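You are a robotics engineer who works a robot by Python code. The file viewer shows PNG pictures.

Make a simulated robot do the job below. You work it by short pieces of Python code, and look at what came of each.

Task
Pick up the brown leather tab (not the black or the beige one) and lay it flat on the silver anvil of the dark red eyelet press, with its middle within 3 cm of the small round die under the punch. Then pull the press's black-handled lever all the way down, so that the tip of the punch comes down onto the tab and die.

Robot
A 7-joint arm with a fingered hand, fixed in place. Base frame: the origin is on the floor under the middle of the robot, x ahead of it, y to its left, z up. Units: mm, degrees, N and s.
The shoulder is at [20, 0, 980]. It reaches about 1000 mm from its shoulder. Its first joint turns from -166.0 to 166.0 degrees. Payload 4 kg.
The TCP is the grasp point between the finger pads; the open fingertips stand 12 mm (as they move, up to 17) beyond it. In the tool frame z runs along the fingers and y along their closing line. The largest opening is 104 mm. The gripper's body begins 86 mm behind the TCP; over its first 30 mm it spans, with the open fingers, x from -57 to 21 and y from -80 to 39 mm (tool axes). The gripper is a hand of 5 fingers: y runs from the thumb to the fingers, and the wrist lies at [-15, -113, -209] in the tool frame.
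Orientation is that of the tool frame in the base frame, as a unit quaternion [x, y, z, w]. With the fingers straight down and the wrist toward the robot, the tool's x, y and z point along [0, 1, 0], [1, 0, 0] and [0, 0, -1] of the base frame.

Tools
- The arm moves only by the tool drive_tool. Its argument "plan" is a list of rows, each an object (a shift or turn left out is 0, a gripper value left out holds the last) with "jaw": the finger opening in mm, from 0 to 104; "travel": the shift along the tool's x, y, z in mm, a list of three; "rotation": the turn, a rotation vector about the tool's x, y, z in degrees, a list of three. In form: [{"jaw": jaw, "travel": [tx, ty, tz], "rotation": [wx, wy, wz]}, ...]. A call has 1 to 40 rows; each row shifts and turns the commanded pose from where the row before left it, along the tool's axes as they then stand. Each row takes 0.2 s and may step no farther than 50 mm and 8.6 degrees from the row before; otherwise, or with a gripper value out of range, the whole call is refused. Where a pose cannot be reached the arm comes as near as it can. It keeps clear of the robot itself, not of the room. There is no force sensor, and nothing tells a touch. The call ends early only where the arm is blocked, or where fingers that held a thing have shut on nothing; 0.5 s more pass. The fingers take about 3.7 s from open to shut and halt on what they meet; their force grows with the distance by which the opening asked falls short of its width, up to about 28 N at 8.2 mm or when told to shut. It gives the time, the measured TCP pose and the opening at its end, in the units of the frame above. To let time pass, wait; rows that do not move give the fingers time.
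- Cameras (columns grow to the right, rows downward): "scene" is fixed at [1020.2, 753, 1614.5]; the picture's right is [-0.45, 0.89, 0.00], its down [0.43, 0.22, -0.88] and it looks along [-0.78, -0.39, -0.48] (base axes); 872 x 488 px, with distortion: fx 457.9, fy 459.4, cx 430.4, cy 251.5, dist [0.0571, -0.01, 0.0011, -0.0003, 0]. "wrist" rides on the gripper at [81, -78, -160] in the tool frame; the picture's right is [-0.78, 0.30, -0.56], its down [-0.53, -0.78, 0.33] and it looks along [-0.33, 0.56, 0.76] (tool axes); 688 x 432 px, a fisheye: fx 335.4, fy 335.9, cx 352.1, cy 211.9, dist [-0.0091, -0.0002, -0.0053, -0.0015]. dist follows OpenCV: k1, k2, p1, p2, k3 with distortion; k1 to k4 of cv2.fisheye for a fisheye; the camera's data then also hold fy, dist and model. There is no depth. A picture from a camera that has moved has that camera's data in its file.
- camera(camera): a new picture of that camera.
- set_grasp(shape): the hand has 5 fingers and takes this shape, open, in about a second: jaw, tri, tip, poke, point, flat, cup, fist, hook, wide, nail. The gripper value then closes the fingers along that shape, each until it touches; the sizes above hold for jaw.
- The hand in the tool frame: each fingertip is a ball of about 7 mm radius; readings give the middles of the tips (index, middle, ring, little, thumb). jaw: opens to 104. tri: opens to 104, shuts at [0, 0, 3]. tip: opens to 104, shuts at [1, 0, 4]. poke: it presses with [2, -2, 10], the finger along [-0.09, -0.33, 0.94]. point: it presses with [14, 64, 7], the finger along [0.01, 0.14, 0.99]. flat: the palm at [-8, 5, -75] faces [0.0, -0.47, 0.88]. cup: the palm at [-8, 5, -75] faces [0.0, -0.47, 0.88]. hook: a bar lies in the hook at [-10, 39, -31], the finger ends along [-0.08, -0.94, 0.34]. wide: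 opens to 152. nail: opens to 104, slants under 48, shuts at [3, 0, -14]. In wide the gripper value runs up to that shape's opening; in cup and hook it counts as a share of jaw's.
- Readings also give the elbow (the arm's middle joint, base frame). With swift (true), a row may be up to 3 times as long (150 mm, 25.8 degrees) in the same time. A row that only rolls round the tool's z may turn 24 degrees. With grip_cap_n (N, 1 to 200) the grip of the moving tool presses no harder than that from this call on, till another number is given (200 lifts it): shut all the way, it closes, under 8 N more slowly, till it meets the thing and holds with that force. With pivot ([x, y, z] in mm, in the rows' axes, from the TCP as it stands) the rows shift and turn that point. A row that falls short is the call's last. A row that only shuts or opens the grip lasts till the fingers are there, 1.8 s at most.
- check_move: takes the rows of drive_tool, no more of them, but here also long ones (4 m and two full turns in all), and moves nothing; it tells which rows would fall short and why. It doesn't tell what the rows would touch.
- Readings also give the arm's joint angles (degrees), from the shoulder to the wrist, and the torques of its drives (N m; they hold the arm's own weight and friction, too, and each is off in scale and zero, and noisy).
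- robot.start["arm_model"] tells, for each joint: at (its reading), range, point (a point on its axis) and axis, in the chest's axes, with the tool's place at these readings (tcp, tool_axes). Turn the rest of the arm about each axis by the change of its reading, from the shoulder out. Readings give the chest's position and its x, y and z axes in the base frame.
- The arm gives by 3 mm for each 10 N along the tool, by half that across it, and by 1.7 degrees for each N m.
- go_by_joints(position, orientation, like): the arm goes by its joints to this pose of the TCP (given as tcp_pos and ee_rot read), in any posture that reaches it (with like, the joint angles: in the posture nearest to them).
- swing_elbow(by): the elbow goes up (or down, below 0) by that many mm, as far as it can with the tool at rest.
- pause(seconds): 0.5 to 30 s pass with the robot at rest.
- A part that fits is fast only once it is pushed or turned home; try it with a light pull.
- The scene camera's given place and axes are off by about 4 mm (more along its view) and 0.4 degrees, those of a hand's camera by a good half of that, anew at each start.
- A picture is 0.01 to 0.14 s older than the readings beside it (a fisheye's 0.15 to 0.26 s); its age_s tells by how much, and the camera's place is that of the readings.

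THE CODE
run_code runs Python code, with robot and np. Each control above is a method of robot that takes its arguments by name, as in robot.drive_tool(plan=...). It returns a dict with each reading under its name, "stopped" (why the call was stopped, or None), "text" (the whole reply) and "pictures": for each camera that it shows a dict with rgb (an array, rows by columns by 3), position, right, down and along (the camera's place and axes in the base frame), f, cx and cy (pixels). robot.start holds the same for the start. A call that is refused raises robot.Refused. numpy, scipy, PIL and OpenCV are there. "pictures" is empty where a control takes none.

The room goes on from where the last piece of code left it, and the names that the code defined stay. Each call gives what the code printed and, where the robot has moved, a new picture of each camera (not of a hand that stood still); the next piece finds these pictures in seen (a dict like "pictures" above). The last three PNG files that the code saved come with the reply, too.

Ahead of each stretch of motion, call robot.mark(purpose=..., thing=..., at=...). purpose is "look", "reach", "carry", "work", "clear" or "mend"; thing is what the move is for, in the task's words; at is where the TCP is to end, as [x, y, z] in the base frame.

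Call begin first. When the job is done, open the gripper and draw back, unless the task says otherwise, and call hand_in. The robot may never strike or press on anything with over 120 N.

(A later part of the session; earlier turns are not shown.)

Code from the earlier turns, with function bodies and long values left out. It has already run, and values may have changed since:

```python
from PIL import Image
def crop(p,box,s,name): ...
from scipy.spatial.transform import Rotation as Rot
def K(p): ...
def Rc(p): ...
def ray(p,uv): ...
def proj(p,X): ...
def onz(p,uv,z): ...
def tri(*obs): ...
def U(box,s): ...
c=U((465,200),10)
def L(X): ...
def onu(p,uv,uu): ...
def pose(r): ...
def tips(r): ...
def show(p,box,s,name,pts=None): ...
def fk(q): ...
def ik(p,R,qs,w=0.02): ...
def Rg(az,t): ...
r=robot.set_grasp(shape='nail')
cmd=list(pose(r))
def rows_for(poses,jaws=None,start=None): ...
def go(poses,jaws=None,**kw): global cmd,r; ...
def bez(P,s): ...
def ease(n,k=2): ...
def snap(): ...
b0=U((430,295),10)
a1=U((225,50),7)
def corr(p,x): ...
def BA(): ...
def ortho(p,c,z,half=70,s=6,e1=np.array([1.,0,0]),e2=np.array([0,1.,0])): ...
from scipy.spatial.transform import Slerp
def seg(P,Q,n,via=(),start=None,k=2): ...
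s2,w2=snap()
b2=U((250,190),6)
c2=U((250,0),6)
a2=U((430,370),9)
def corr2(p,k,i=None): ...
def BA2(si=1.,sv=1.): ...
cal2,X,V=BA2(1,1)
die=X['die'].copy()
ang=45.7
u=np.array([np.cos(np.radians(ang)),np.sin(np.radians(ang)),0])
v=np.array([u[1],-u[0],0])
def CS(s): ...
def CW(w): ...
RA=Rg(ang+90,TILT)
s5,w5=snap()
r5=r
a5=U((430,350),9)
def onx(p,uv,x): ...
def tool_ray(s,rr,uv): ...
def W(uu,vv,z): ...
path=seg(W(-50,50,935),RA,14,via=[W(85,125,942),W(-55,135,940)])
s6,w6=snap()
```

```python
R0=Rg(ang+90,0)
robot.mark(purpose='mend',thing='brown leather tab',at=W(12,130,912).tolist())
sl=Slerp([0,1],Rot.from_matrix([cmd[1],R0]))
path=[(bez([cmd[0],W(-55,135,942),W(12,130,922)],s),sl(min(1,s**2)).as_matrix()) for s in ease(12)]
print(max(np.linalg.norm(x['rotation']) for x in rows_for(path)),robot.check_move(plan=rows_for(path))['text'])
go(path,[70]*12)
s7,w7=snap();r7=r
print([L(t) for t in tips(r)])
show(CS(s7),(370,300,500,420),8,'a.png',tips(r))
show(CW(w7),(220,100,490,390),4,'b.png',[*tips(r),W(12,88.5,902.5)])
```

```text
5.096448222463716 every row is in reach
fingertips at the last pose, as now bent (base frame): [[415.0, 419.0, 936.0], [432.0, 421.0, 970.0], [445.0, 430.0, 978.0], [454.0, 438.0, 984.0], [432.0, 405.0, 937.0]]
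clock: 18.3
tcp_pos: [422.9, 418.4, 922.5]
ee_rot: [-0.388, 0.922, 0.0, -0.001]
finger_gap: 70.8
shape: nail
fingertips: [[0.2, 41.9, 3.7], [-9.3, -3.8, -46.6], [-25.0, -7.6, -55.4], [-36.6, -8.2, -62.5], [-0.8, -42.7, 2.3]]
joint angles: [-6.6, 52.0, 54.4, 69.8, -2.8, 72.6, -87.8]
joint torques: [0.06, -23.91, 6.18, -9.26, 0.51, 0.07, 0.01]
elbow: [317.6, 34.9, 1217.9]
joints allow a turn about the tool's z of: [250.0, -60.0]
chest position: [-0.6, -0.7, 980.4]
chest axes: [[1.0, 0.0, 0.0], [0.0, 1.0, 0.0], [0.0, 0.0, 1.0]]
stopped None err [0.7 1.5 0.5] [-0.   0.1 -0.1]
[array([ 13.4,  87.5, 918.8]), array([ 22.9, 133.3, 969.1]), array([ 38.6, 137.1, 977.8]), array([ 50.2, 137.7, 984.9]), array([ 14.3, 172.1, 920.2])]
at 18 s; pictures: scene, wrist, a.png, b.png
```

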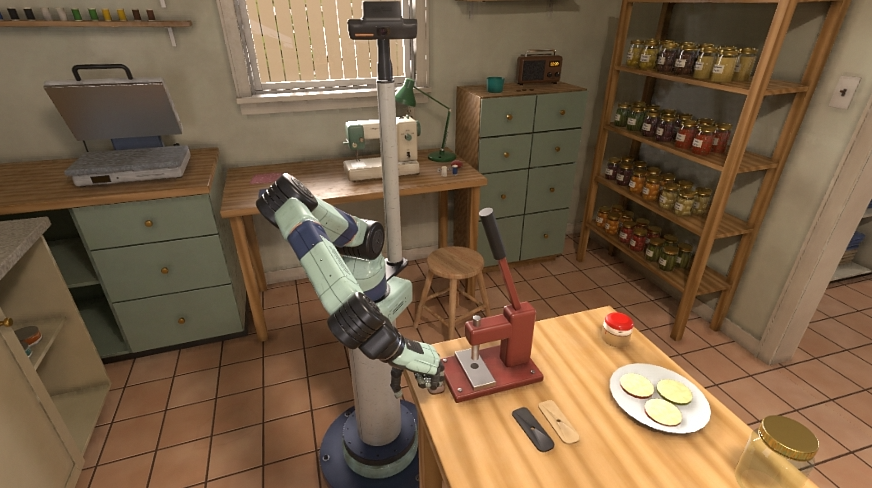

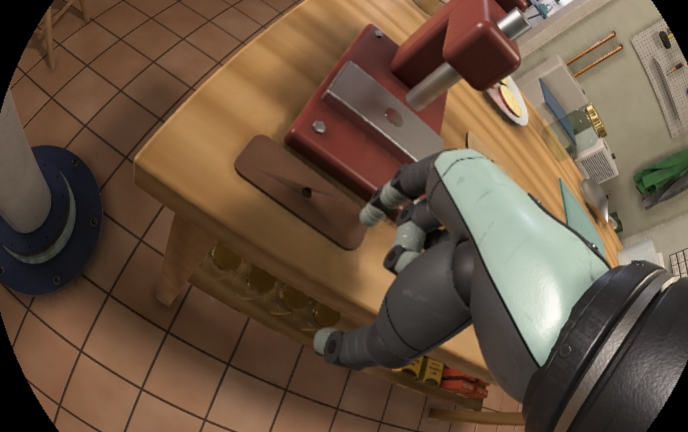

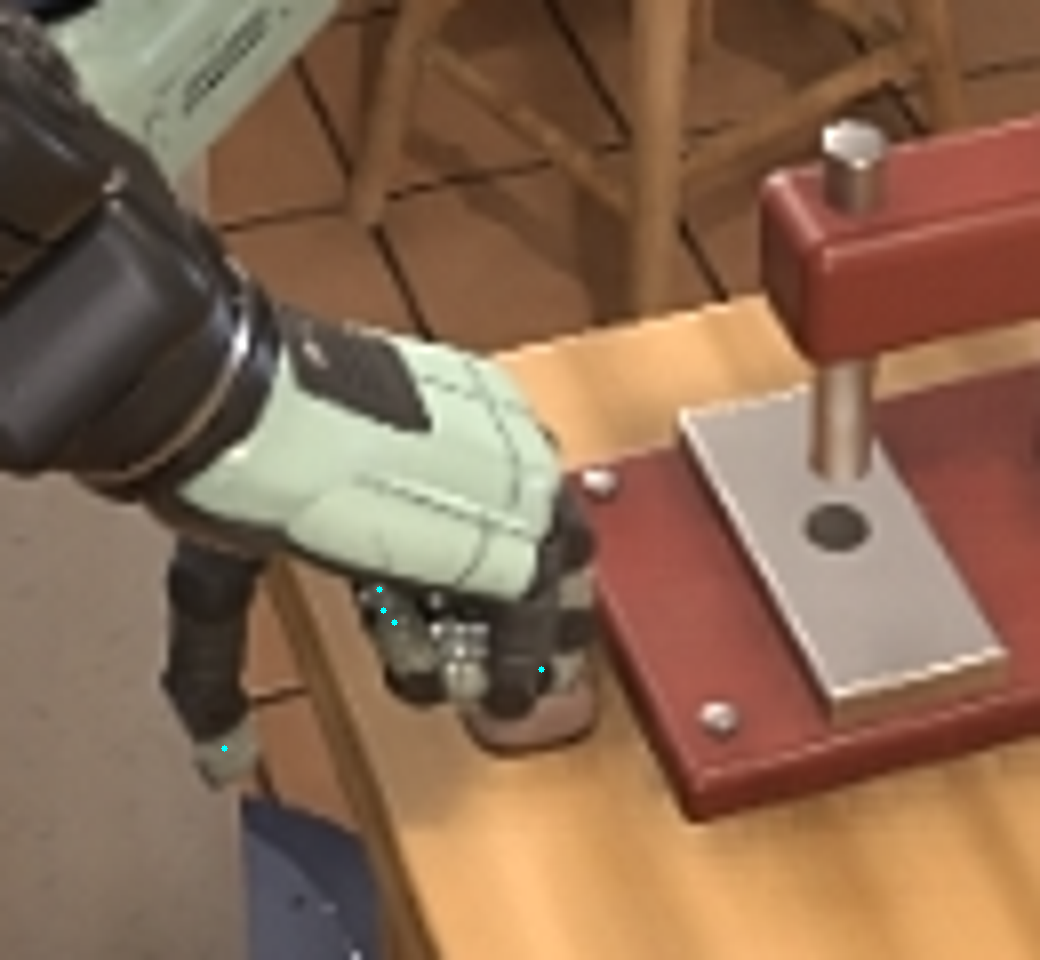

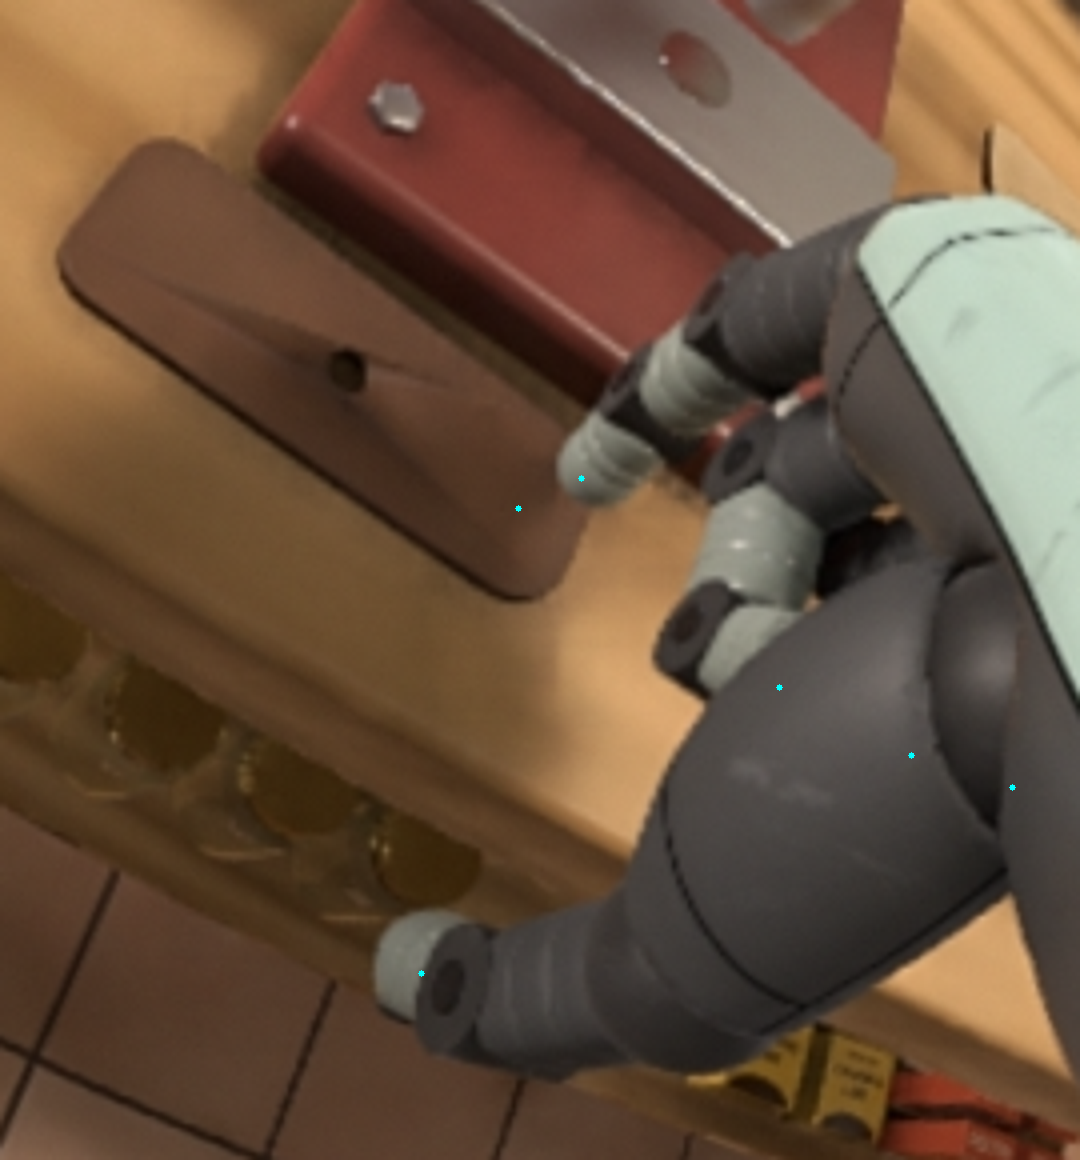

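```python
go(seg(W(9,130.5,912),R0,3,k=0))
s8,w8=snap();r8=r
print([L(t) for t in tips(r)])
show(CW(w8),(220,100,490,390),4,'b.png',[*tips(r)])
```

```text
clock: 19.2
tcp_pos: [421.0, 415.2, 915.1]
ee_rot: [-0.387, 0.922, 0.003, 0.0]
finger_gap: 70.8
shape: nail
fingertips: [[-0.4, 41.9, 2.7], [-9.3, -3.8, -46.6], [-25.0, -7.6, -55.4], [-36.6, -8.2, -62.5], [-0.8, -42.7, 2.3]]
joint angles: [-6.0, 52.1, 54.3, 71.2, -2.8, 71.3, -88.4]
joint torques: [0.57, -21.04, 5.64, -6.21, 0.27, 0.11, -0.06]
elbow: [319.4, 30.8, 1214.1]
joints allow a turn about the tool's z of: [250.0, -70.0]
chest position: [-0.6, -0.7, 980.4]
chest axes: [[1.0, 0.0, 0.0], [0.0, 1.0, 0.0], [0.0, 0.0, 1.0]]
stopped None err [0.5 0.8 3.1] [ 0.3  0.1 -0.2]
[array([ 10.4,  88.4, 912.6]), array([ 19.1, 134.4, 961.7]), array([ 34.8, 138.3, 970.5]), array([ 46.3, 139. , 977.6]), array([ 10.6, 173. , 912.6])]
at 19 s; pictures: scene, wrist, b.png
```

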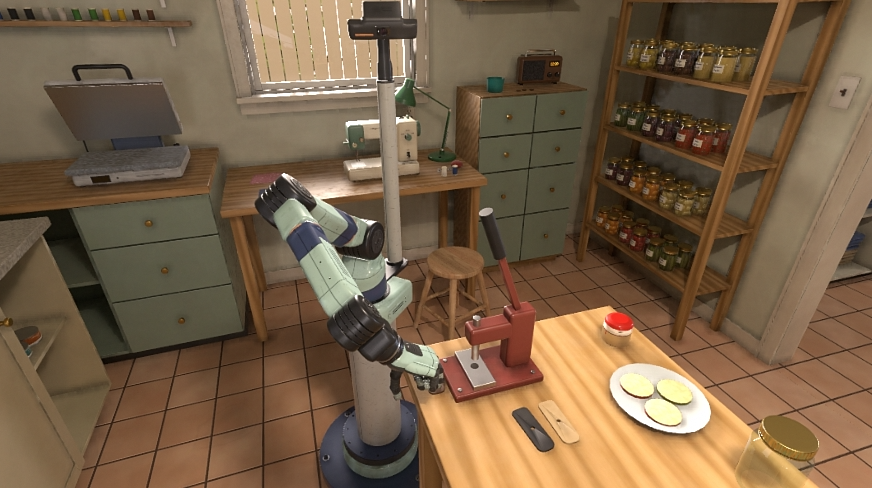

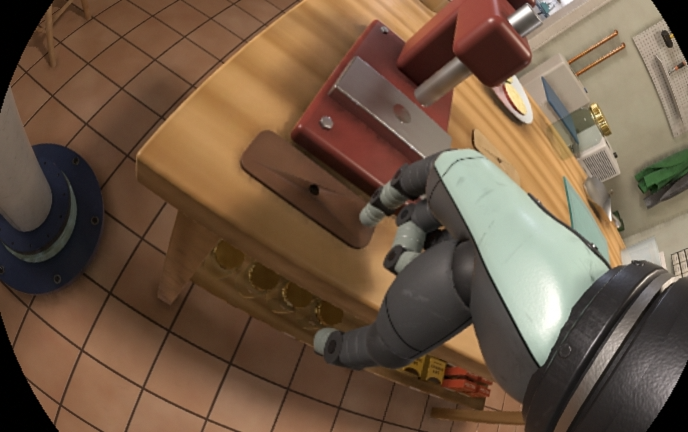

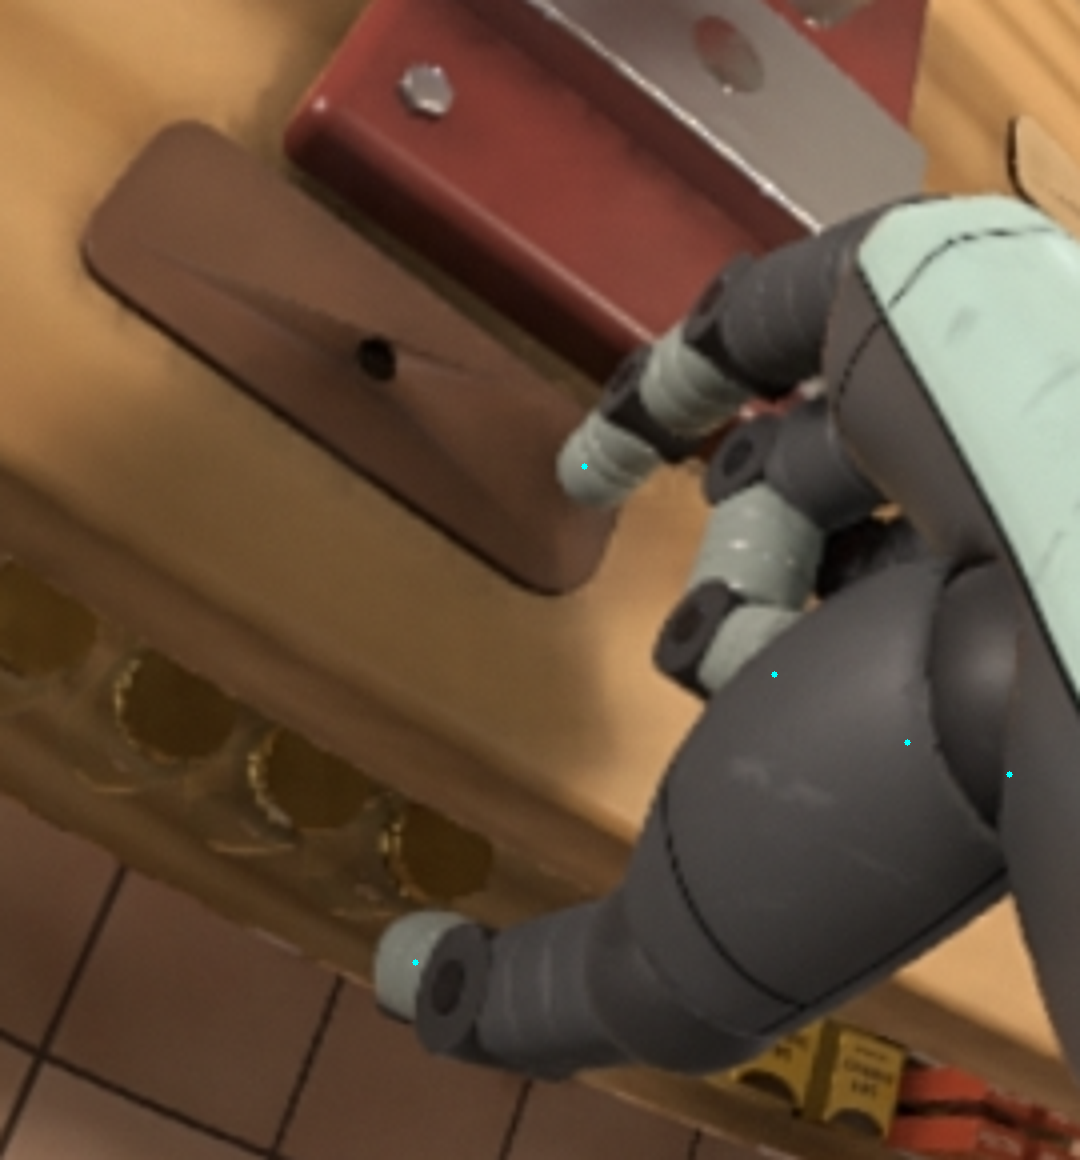

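```python
robot.mark(purpose='mend',thing='brown leather tab',at=W(90,130.5,913).tolist())
go(seg(W(90,130.5,912.5),R0,10))
s9,w9=snap();r9=r
print([L(t) for t in tips(r)])
show(CW(w9),(220,100,490,390),4,'b.png',[*tips(r)])
Image.fromarray(np.hstack([ortho(p,W(50,90,0),903.5,half=80,s=5,e1=u,e2=-v) for p in (CS(s9),CW(w9))])).save('a.png')
```

```text
clock: 21.7
tcp_pos: [478.2, 472.8, 913.1]
ee_rot: [-0.387, 0.922, 0.001, 0.001]
finger_gap: 70.9
shape: nail
fingertips: [[-0.4, 41.9, 2.7], [-9.3, -3.8, -46.6], [-25.0, -7.6, -55.4], [-36.6, -8.2, -62.5], [-0.8, -42.7, 2.3]]
joint angles: [-17.8, 62.0, 50.6, 47.4, -6.0, 81.3, -87.7]
joint torques: [-0.2, -27.31, 5.33, -8.52, 0.52, 0.07, -0.02]
elbow: [338.9, 104.3, 1157.9]
joints allow a turn about the tool's z of: [220.0, -30.0]
chest position: [-0.6, -0.7, 980.4]
chest axes: [[1.0, 0.0, 0.0], [0.0, 1.0, 0.0], [0.0, 0.0, 1.0]]
stopped None err [1.1 0.4 0.6] [ 0.2 -0.1 -0.2]
[array([ 91.6,  89.1, 910.4]), array([100.2, 134.9, 959.7]), array([115.9, 138.8, 968.6]), array([127.5, 139.4, 975.7]), array([ 91.8, 173.7, 910.8])]
at 22 s; pictures: scene, wrist, b.png, a.png
```

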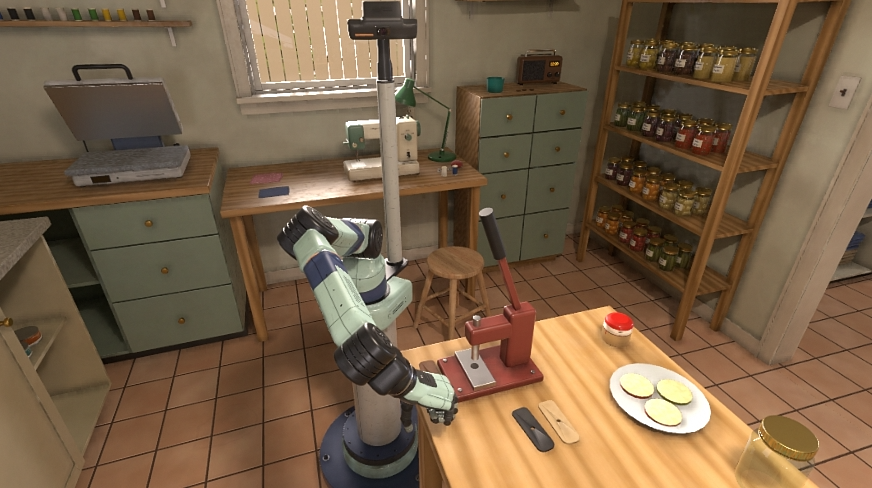

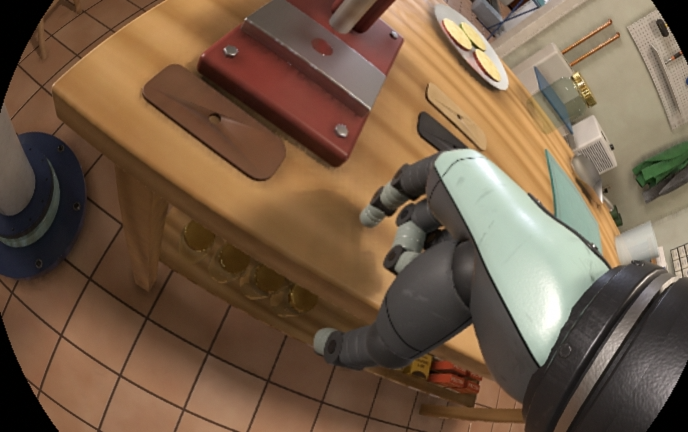

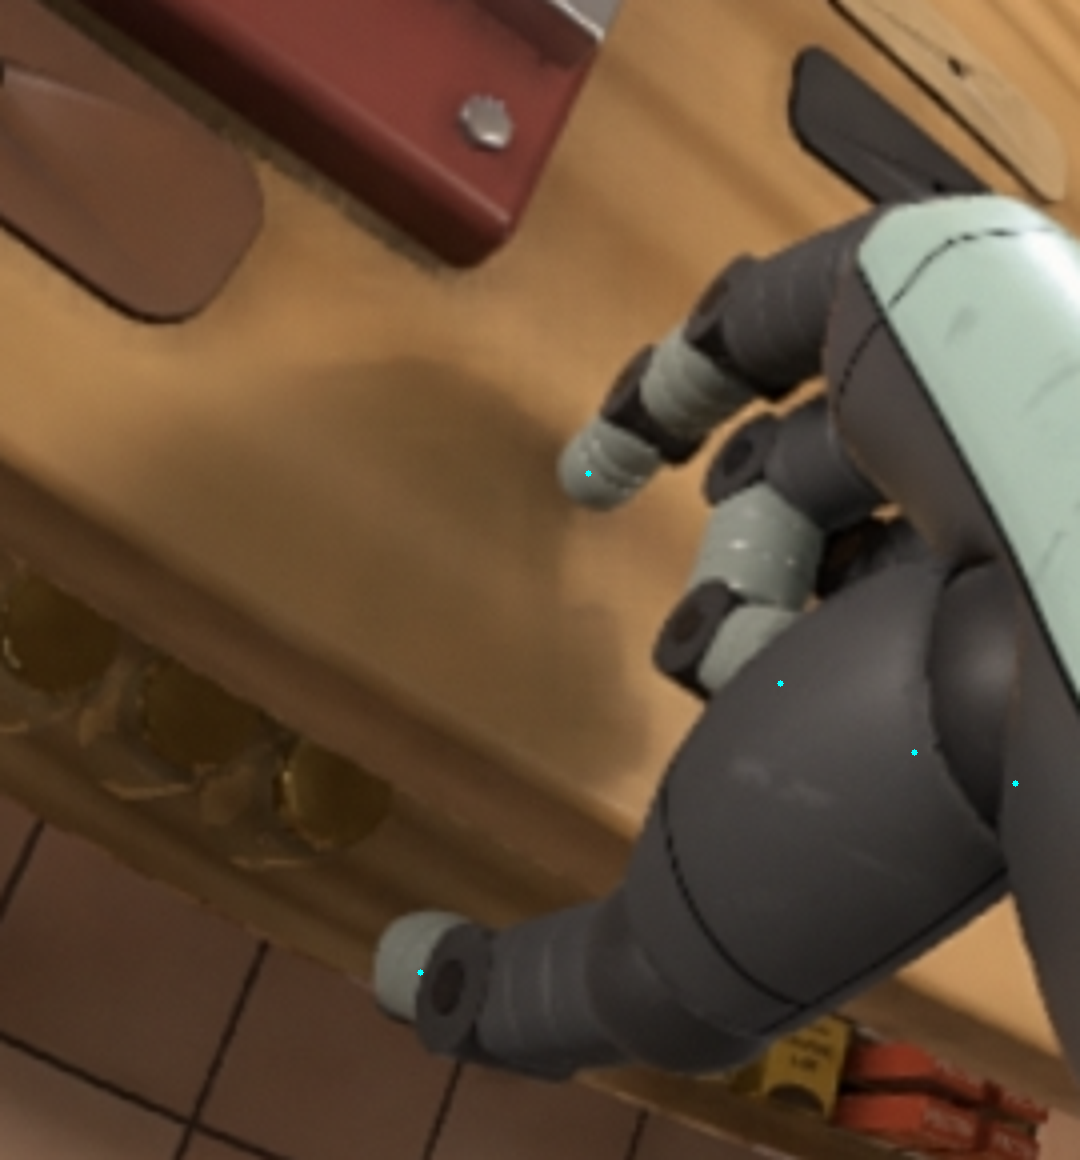

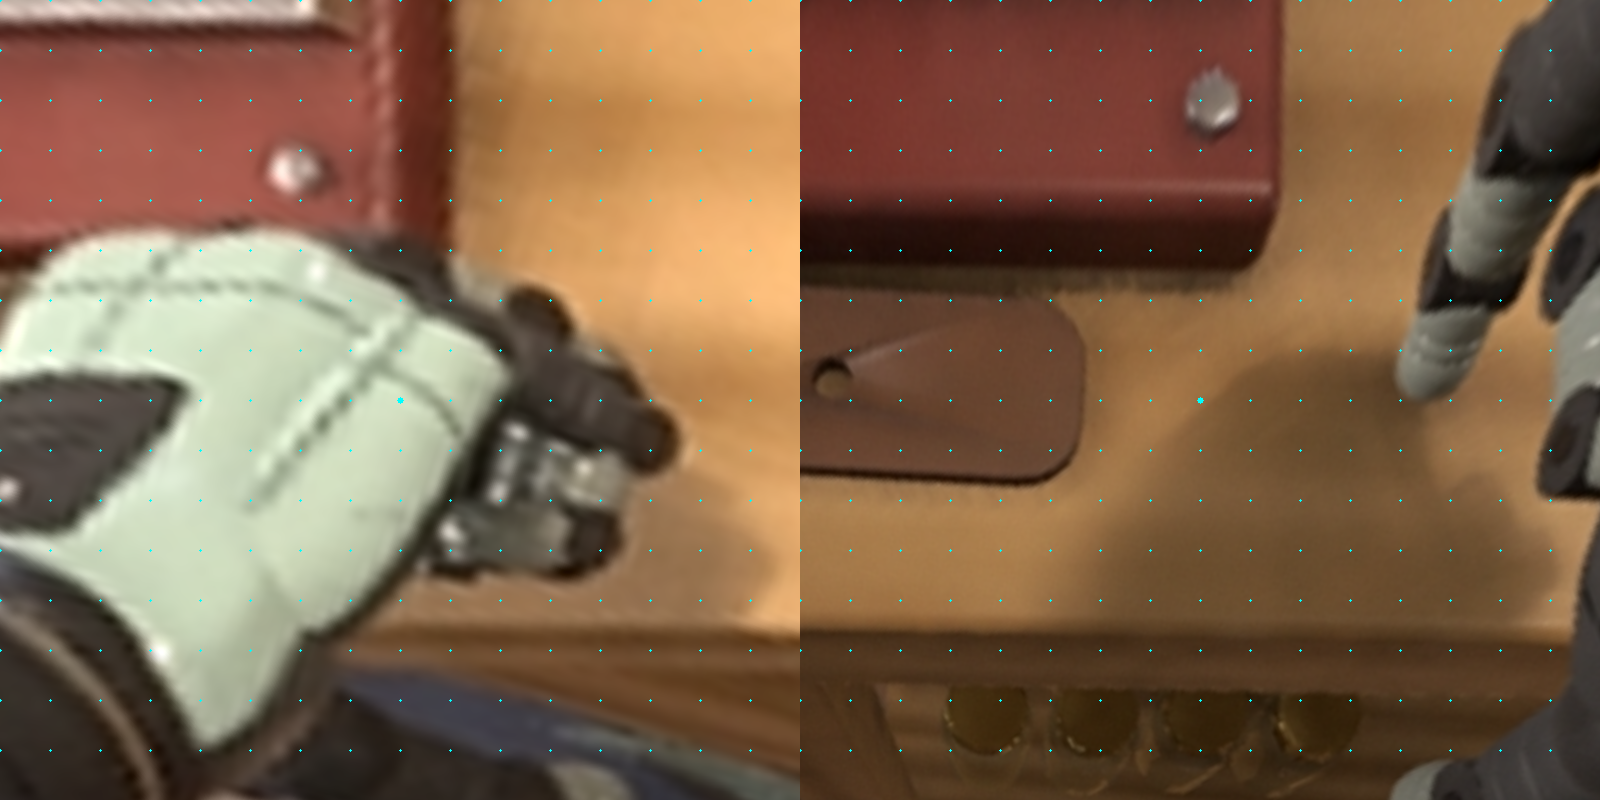

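```python
robot.mark(purpose='mend',thing='brown leather tab',at=W(-90,133,912).tolist())
pts=[(86,131,919),(70,131,926),(40,131.5,929),(5,132,929),(-30,132.5,929),(-62,133,928),(-83,133,925),(-90,133,918),(-90,133,912)]
go([(W(*q),R0) for q in pts])
s10,w10=snap();r10=r
print([L(t) for t in tips(r)])
show(CW(w10),(220,100,490,390),4,'b.png',[*tips(r)])
show(CS(s10),(385,320,475,405),12,'a.png',[*tips(r)])
```

```text
clock: 24.0
tcp_pos: [352.2, 341.9, 912.7]
ee_rot: [-0.387, 0.922, 0.001, 0.001]
finger_gap: 70.9
shape: nail
fingertips: [[-0.4, 41.9, 2.7], [-9.3, -3.8, -46.6], [-25.0, -7.6, -55.4], [-36.6, -8.2, -62.5], [-0.8, -42.7, 2.3]]
joint angles: [7.5, 41.7, 59.4, 92.7, 2.4, 63.8, -92.4]
joint torques: [-0.19, -17.45, 5.77, -9.14, 0.51, 0.1, 0.05]
elbow: [270.3, -30.6, 1262.2]
joints allow a turn about the tool's z of: [80.0, -120.0]
chest position: [-0.6, -0.7, 980.4]
chest axes: [[1.0, 0.0, 0.0], [0.0, 1.0, 0.0], [0.0, 0.0, 1.0]]
stopped None err [-0.9  0.1  0.7] [ 0.2 -0.1 -0.2]
[array([-90.1,  90.4, 910. ]), array([-81.4, 136.1, 959.3]), array([-65.8, 140. , 968.2]), array([-54.2, 140.6, 975.3]), array([-89.9, 175. , 910.4])]
at 24 s; pictures: scene, wrist, b.png, a.png
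```

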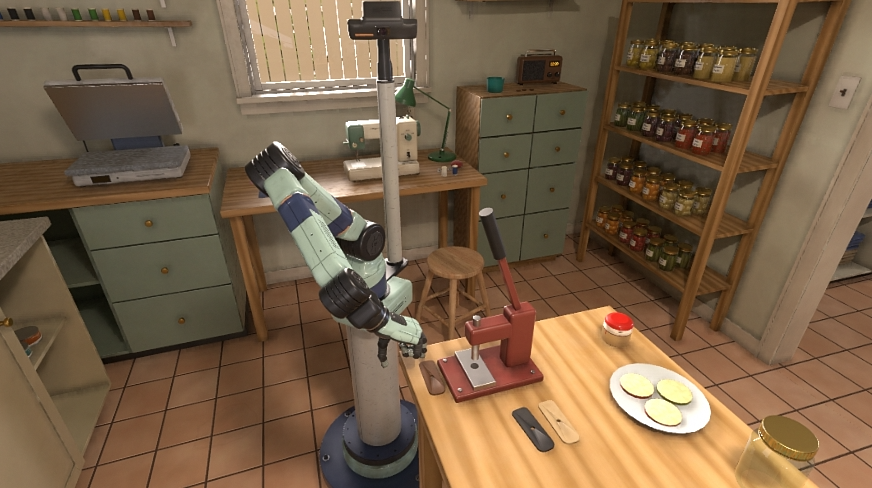

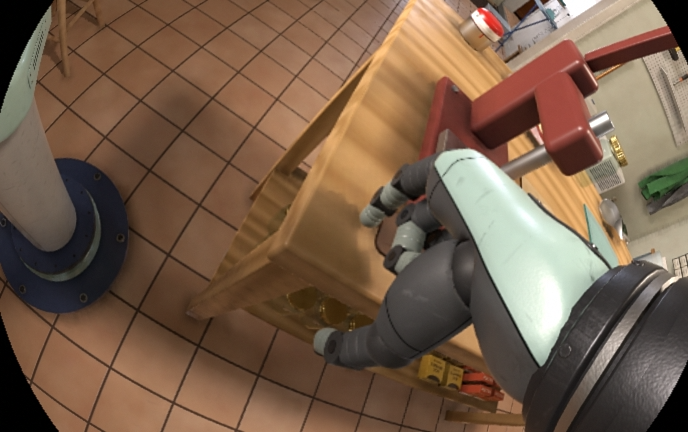

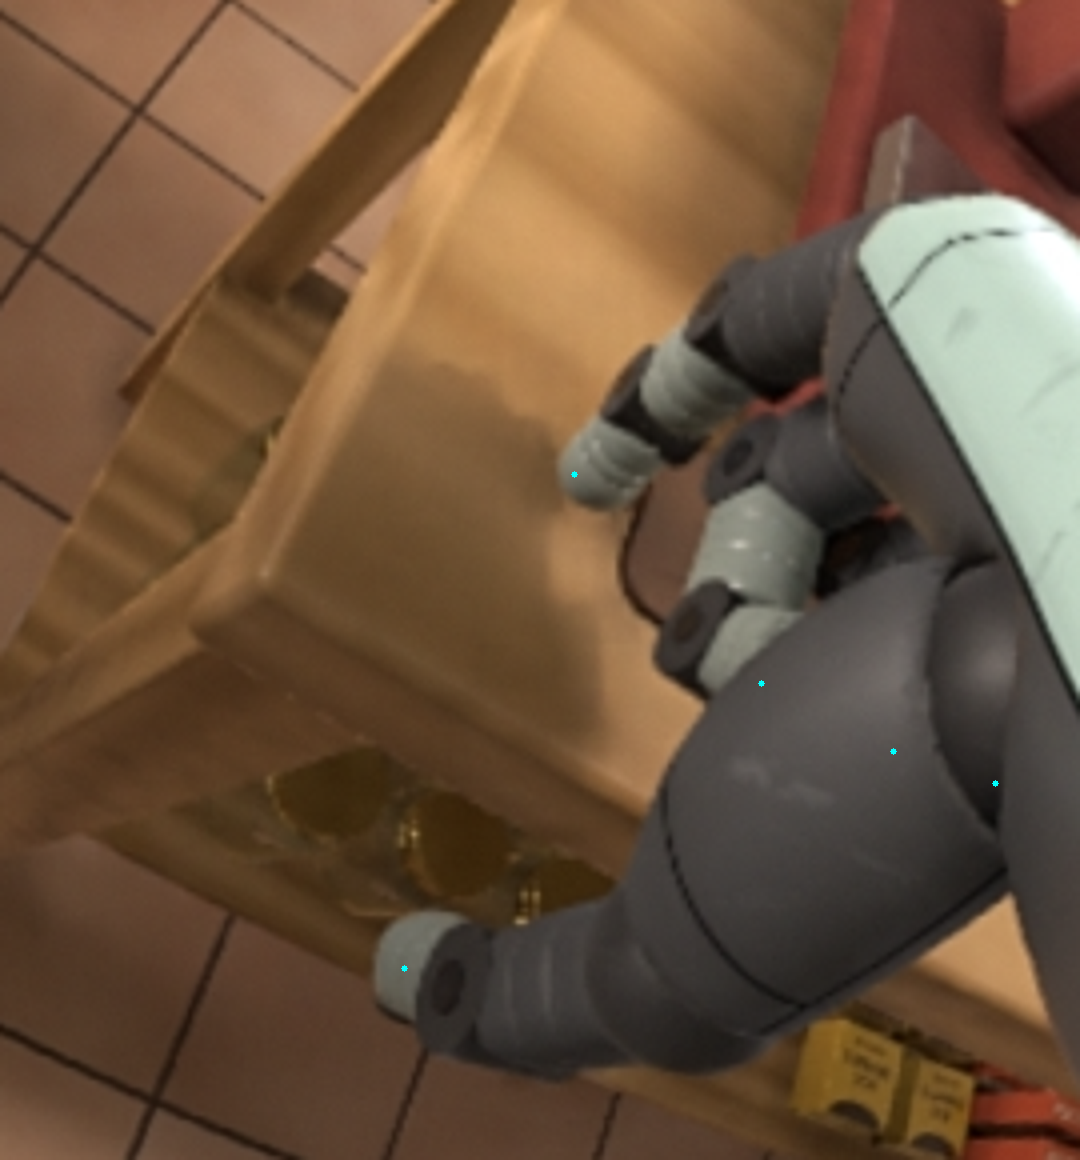

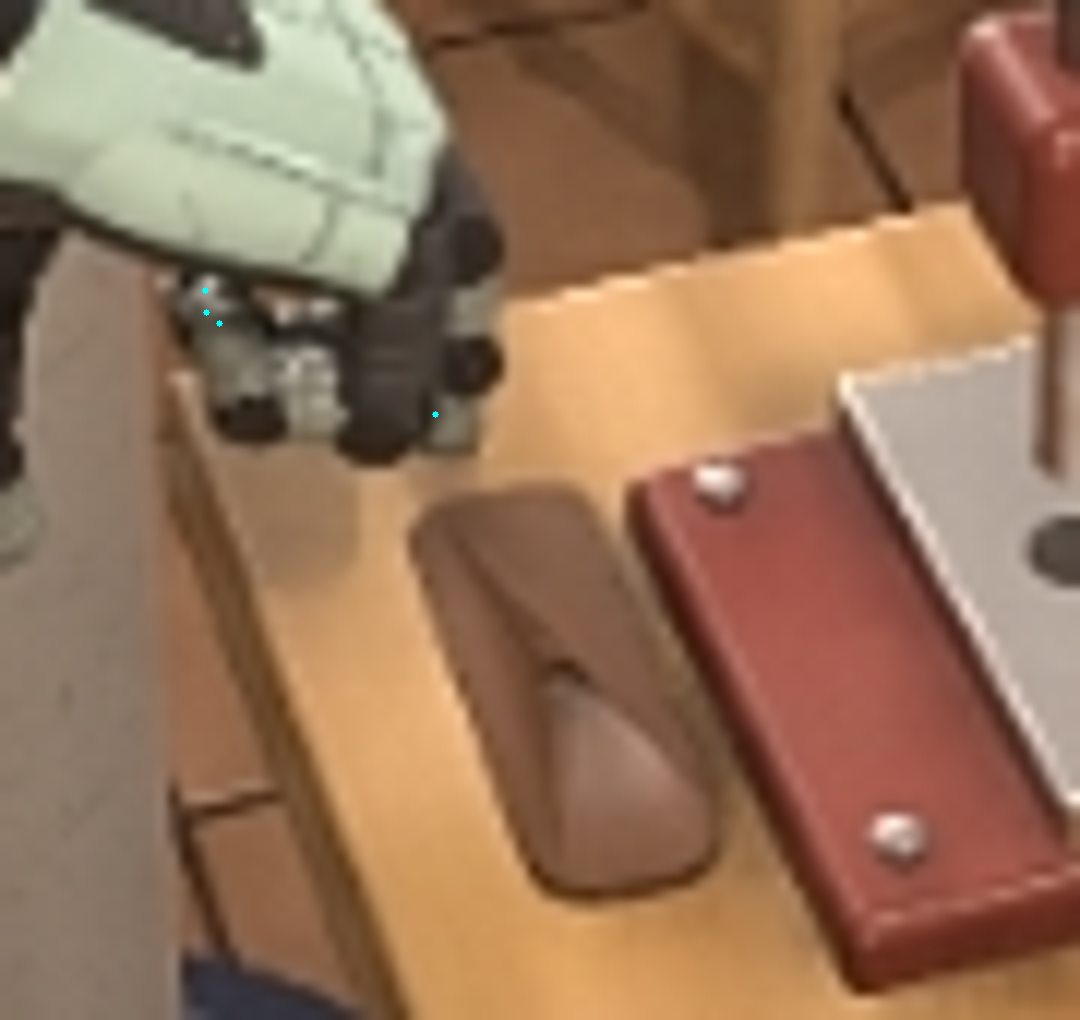

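```python
robot.mark(purpose='mend',thing='brown leather tab',at=W(-3,132,912).tolist())
pts=[(-86,132.3,911.2),(-80,132,911.2),(-73,132,911.2),(-66,132,911.2),(-59,132,911.2),(-52,132,911.2),(-46,132,911.2)]
go([(W(*q),R0) for q in pts])
s10,w10=snap();r10=r
print([L(t) for t in tips(r)])
show(CW(w10),(220,100,490,390),4,'b.png',[*tips(r)])
Image.fromarray(np.hstack([ortho(p,W(20,90,0),902.5,half=80,s=5,e1=u,e2=-v) for p in (CS(s10),CW(w10))])).save('a.png')
```

```text
clock: 25.9
tcp_pos: [382.2, 373.8, 910.8]
ee_rot: [-0.387, 0.922, 0.001, 0.0]
finger_gap: 70.9
shape: nail
fingertips: [[-0.4, 41.9, 2.7], [-9.3, -3.8, -46.6], [-25.0, -7.6, -55.4], [-36.6, -8.2, -62.5], [-0.8, -42.7, 2.3]]
joint angles: [1.2, 46.2, 56.5, 84.0, 0.1, 66.4, -90.5]
joint torques: [-0.17, -20.05, 5.98, -8.71, 0.5, 0.11, 0.03]
elbow: [294.9, -5.8, 1242.6]
joints allow a turn about the tool's z of: [280.0, -110.0]
chest position: [-0.6, -0.7, 980.4]
chest axes: [[1.0, 0.0, 0.0], [0.0, 1.0, 0.0], [0.0, 0.0, 1.0]]
stopped None err [-1.  -0.2 -0.4] [ 0.1  0.  -0.2]
[array([-46.3,  89.6, 908.2]), array([-37.6, 135.4, 957.4]), array([-21.9, 139.2, 966.2]), array([-10.3, 139.9, 973.3]), array([-46.1, 174.2, 908.4])]
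at 26 s; pictures: scene, wrist, b.png, a.png
```

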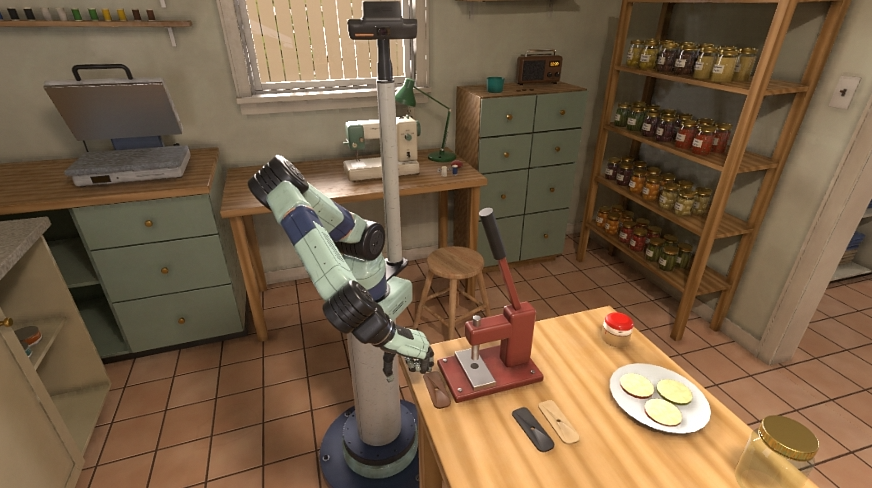

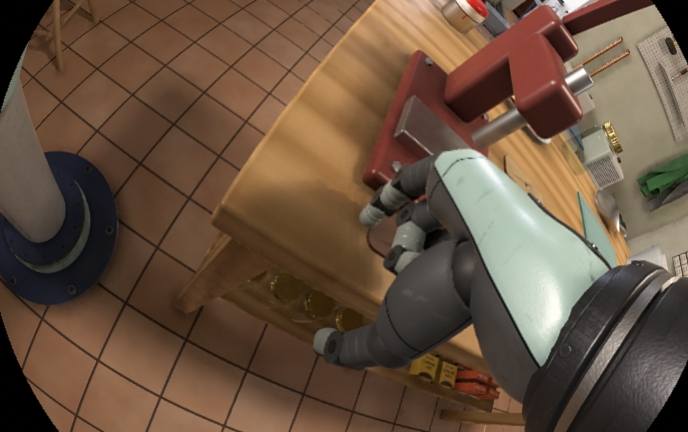

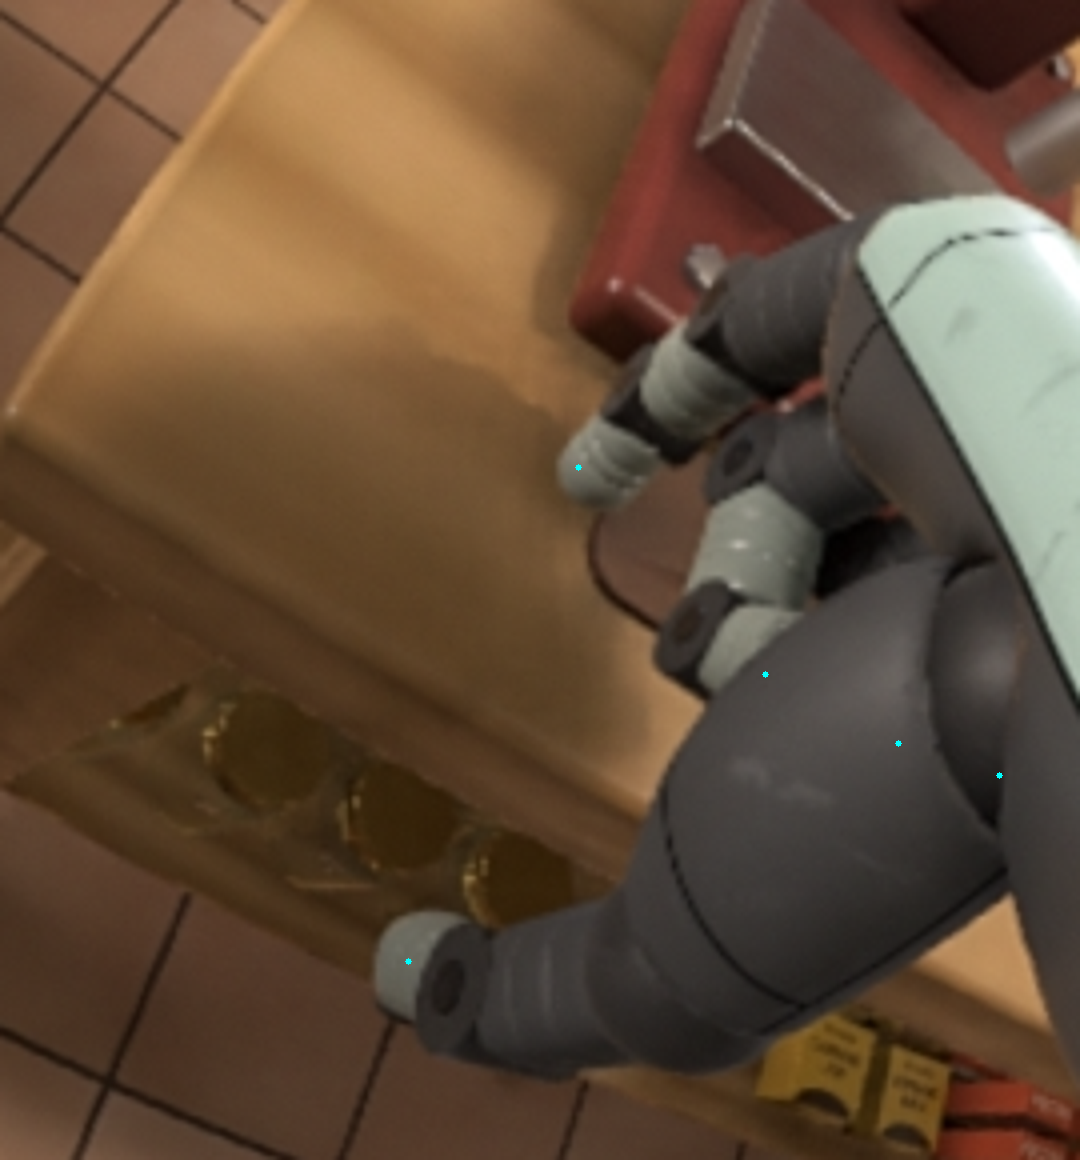

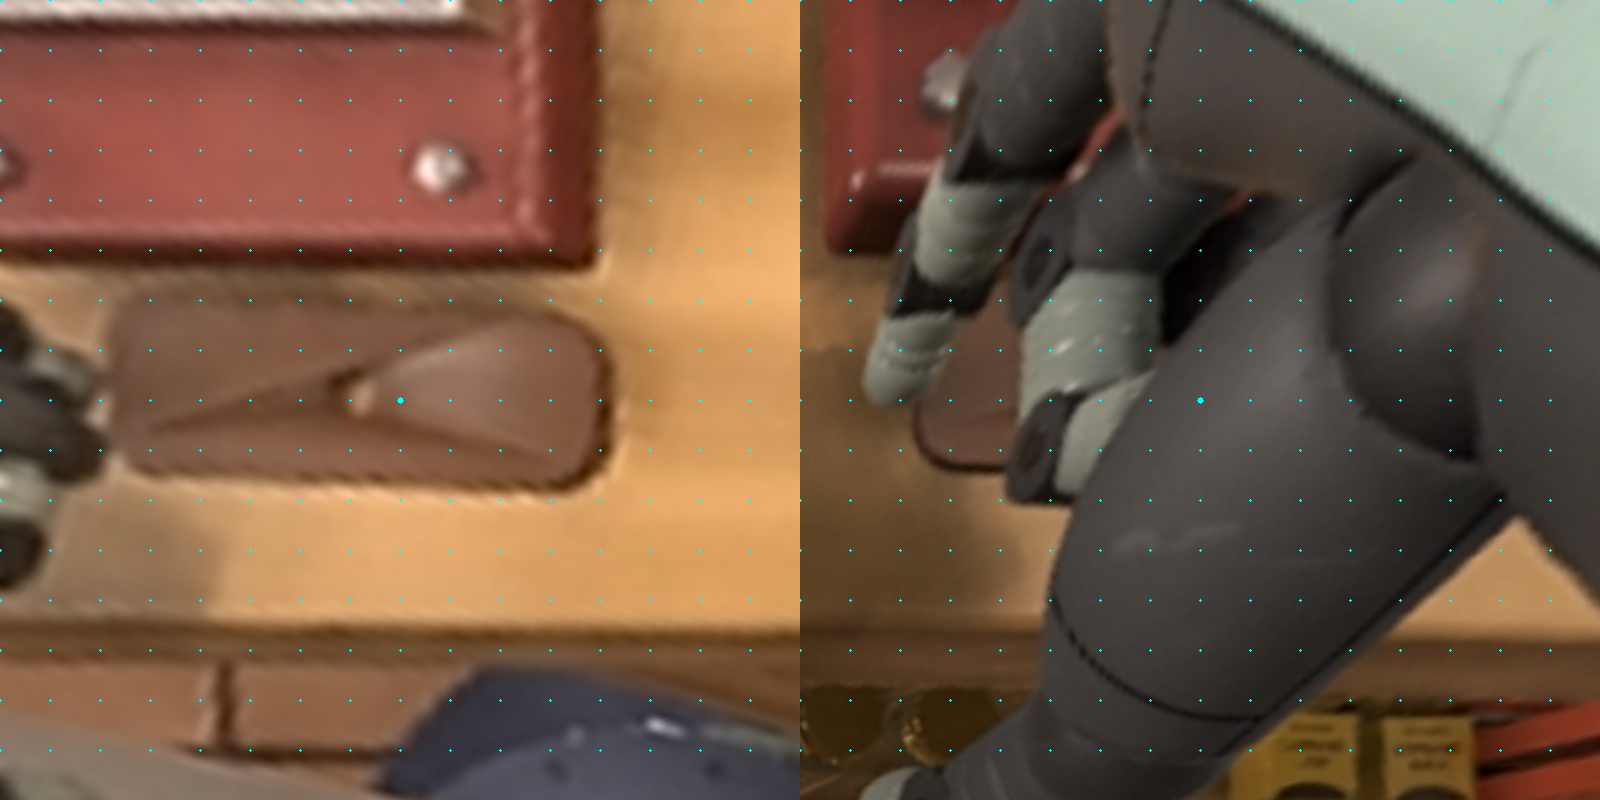

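```python
pts=[(-41,132,911.2),(-34,132,911.2),(-26,132,911.2),(-18,132,911.2),(-10,132,911.2),(-4,132,911.2),(-5,132,916),(0,131,925),(18,125,930),(42,114,930),(66,102,926),(80,94,919),(84,90,911),(84,90,906)]
robot.mark(purpose='mend',thing='brown leather tab',at=W(84,90,895).tolist())
go([(W(*q),R0) for q in pts],[None]*7+[45]*7)
s11,w11=snap();r11=r
print([L(t) for t in tips(r)])
show(CW(w11),(220,100,490,390),4,'b.png',[*tips(r)])
Image.fromarray(np.hstack([ortho(p,W(50,90,0),902.5,half=80,s=5,e1=u,e2=-v) for p in (CS(s11),CW(w11))])).save('a.png')
```

```text
clock: 29.1
tcp_pos: [444.1, 496.7, 906.2]
ee_rot: [-0.387, 0.922, 0.001, 0.0]
finger_gap: 45.6
shape: nail
fingertips: [[1.2, 29.7, -13.5], [-9.3, -3.8, -46.6], [-25.0, -7.6, -55.4], [-35.7, -7.9, -61.7], [1.0, -29.8, -14.1]]
joint angles: [-19.6, 60.6, 50.2, 51.8, -5.2, 76.8, -85.4]
joint torques: [0.44, -27.08, 5.77, -8.16, 0.55, -0.05, -0.01]
elbow: [334.2, 111.9, 1166.5]
joints allow a turn about the tool's z of: [220.0, -40.0]
chest position: [-0.6, -0.7, 980.4]
chest axes: [[1.0, 0.0, 0.0], [0.0, 1.0, 0.0], [0.0, 0.0, 1.0]]
stopped None err [0.2 0.3 0.2] [ 0.1  0.  -0.2]
[array([ 83.2,  60.2, 919.8]), array([ 93.6,  93.8, 952.8]), array([109.3,  97.7, 961.6]), array([120. ,  98. , 967.9]), array([ 83.3, 119.7, 920.2])]
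at 29 s; pictures: scene, wrist, b.png, a.png
```

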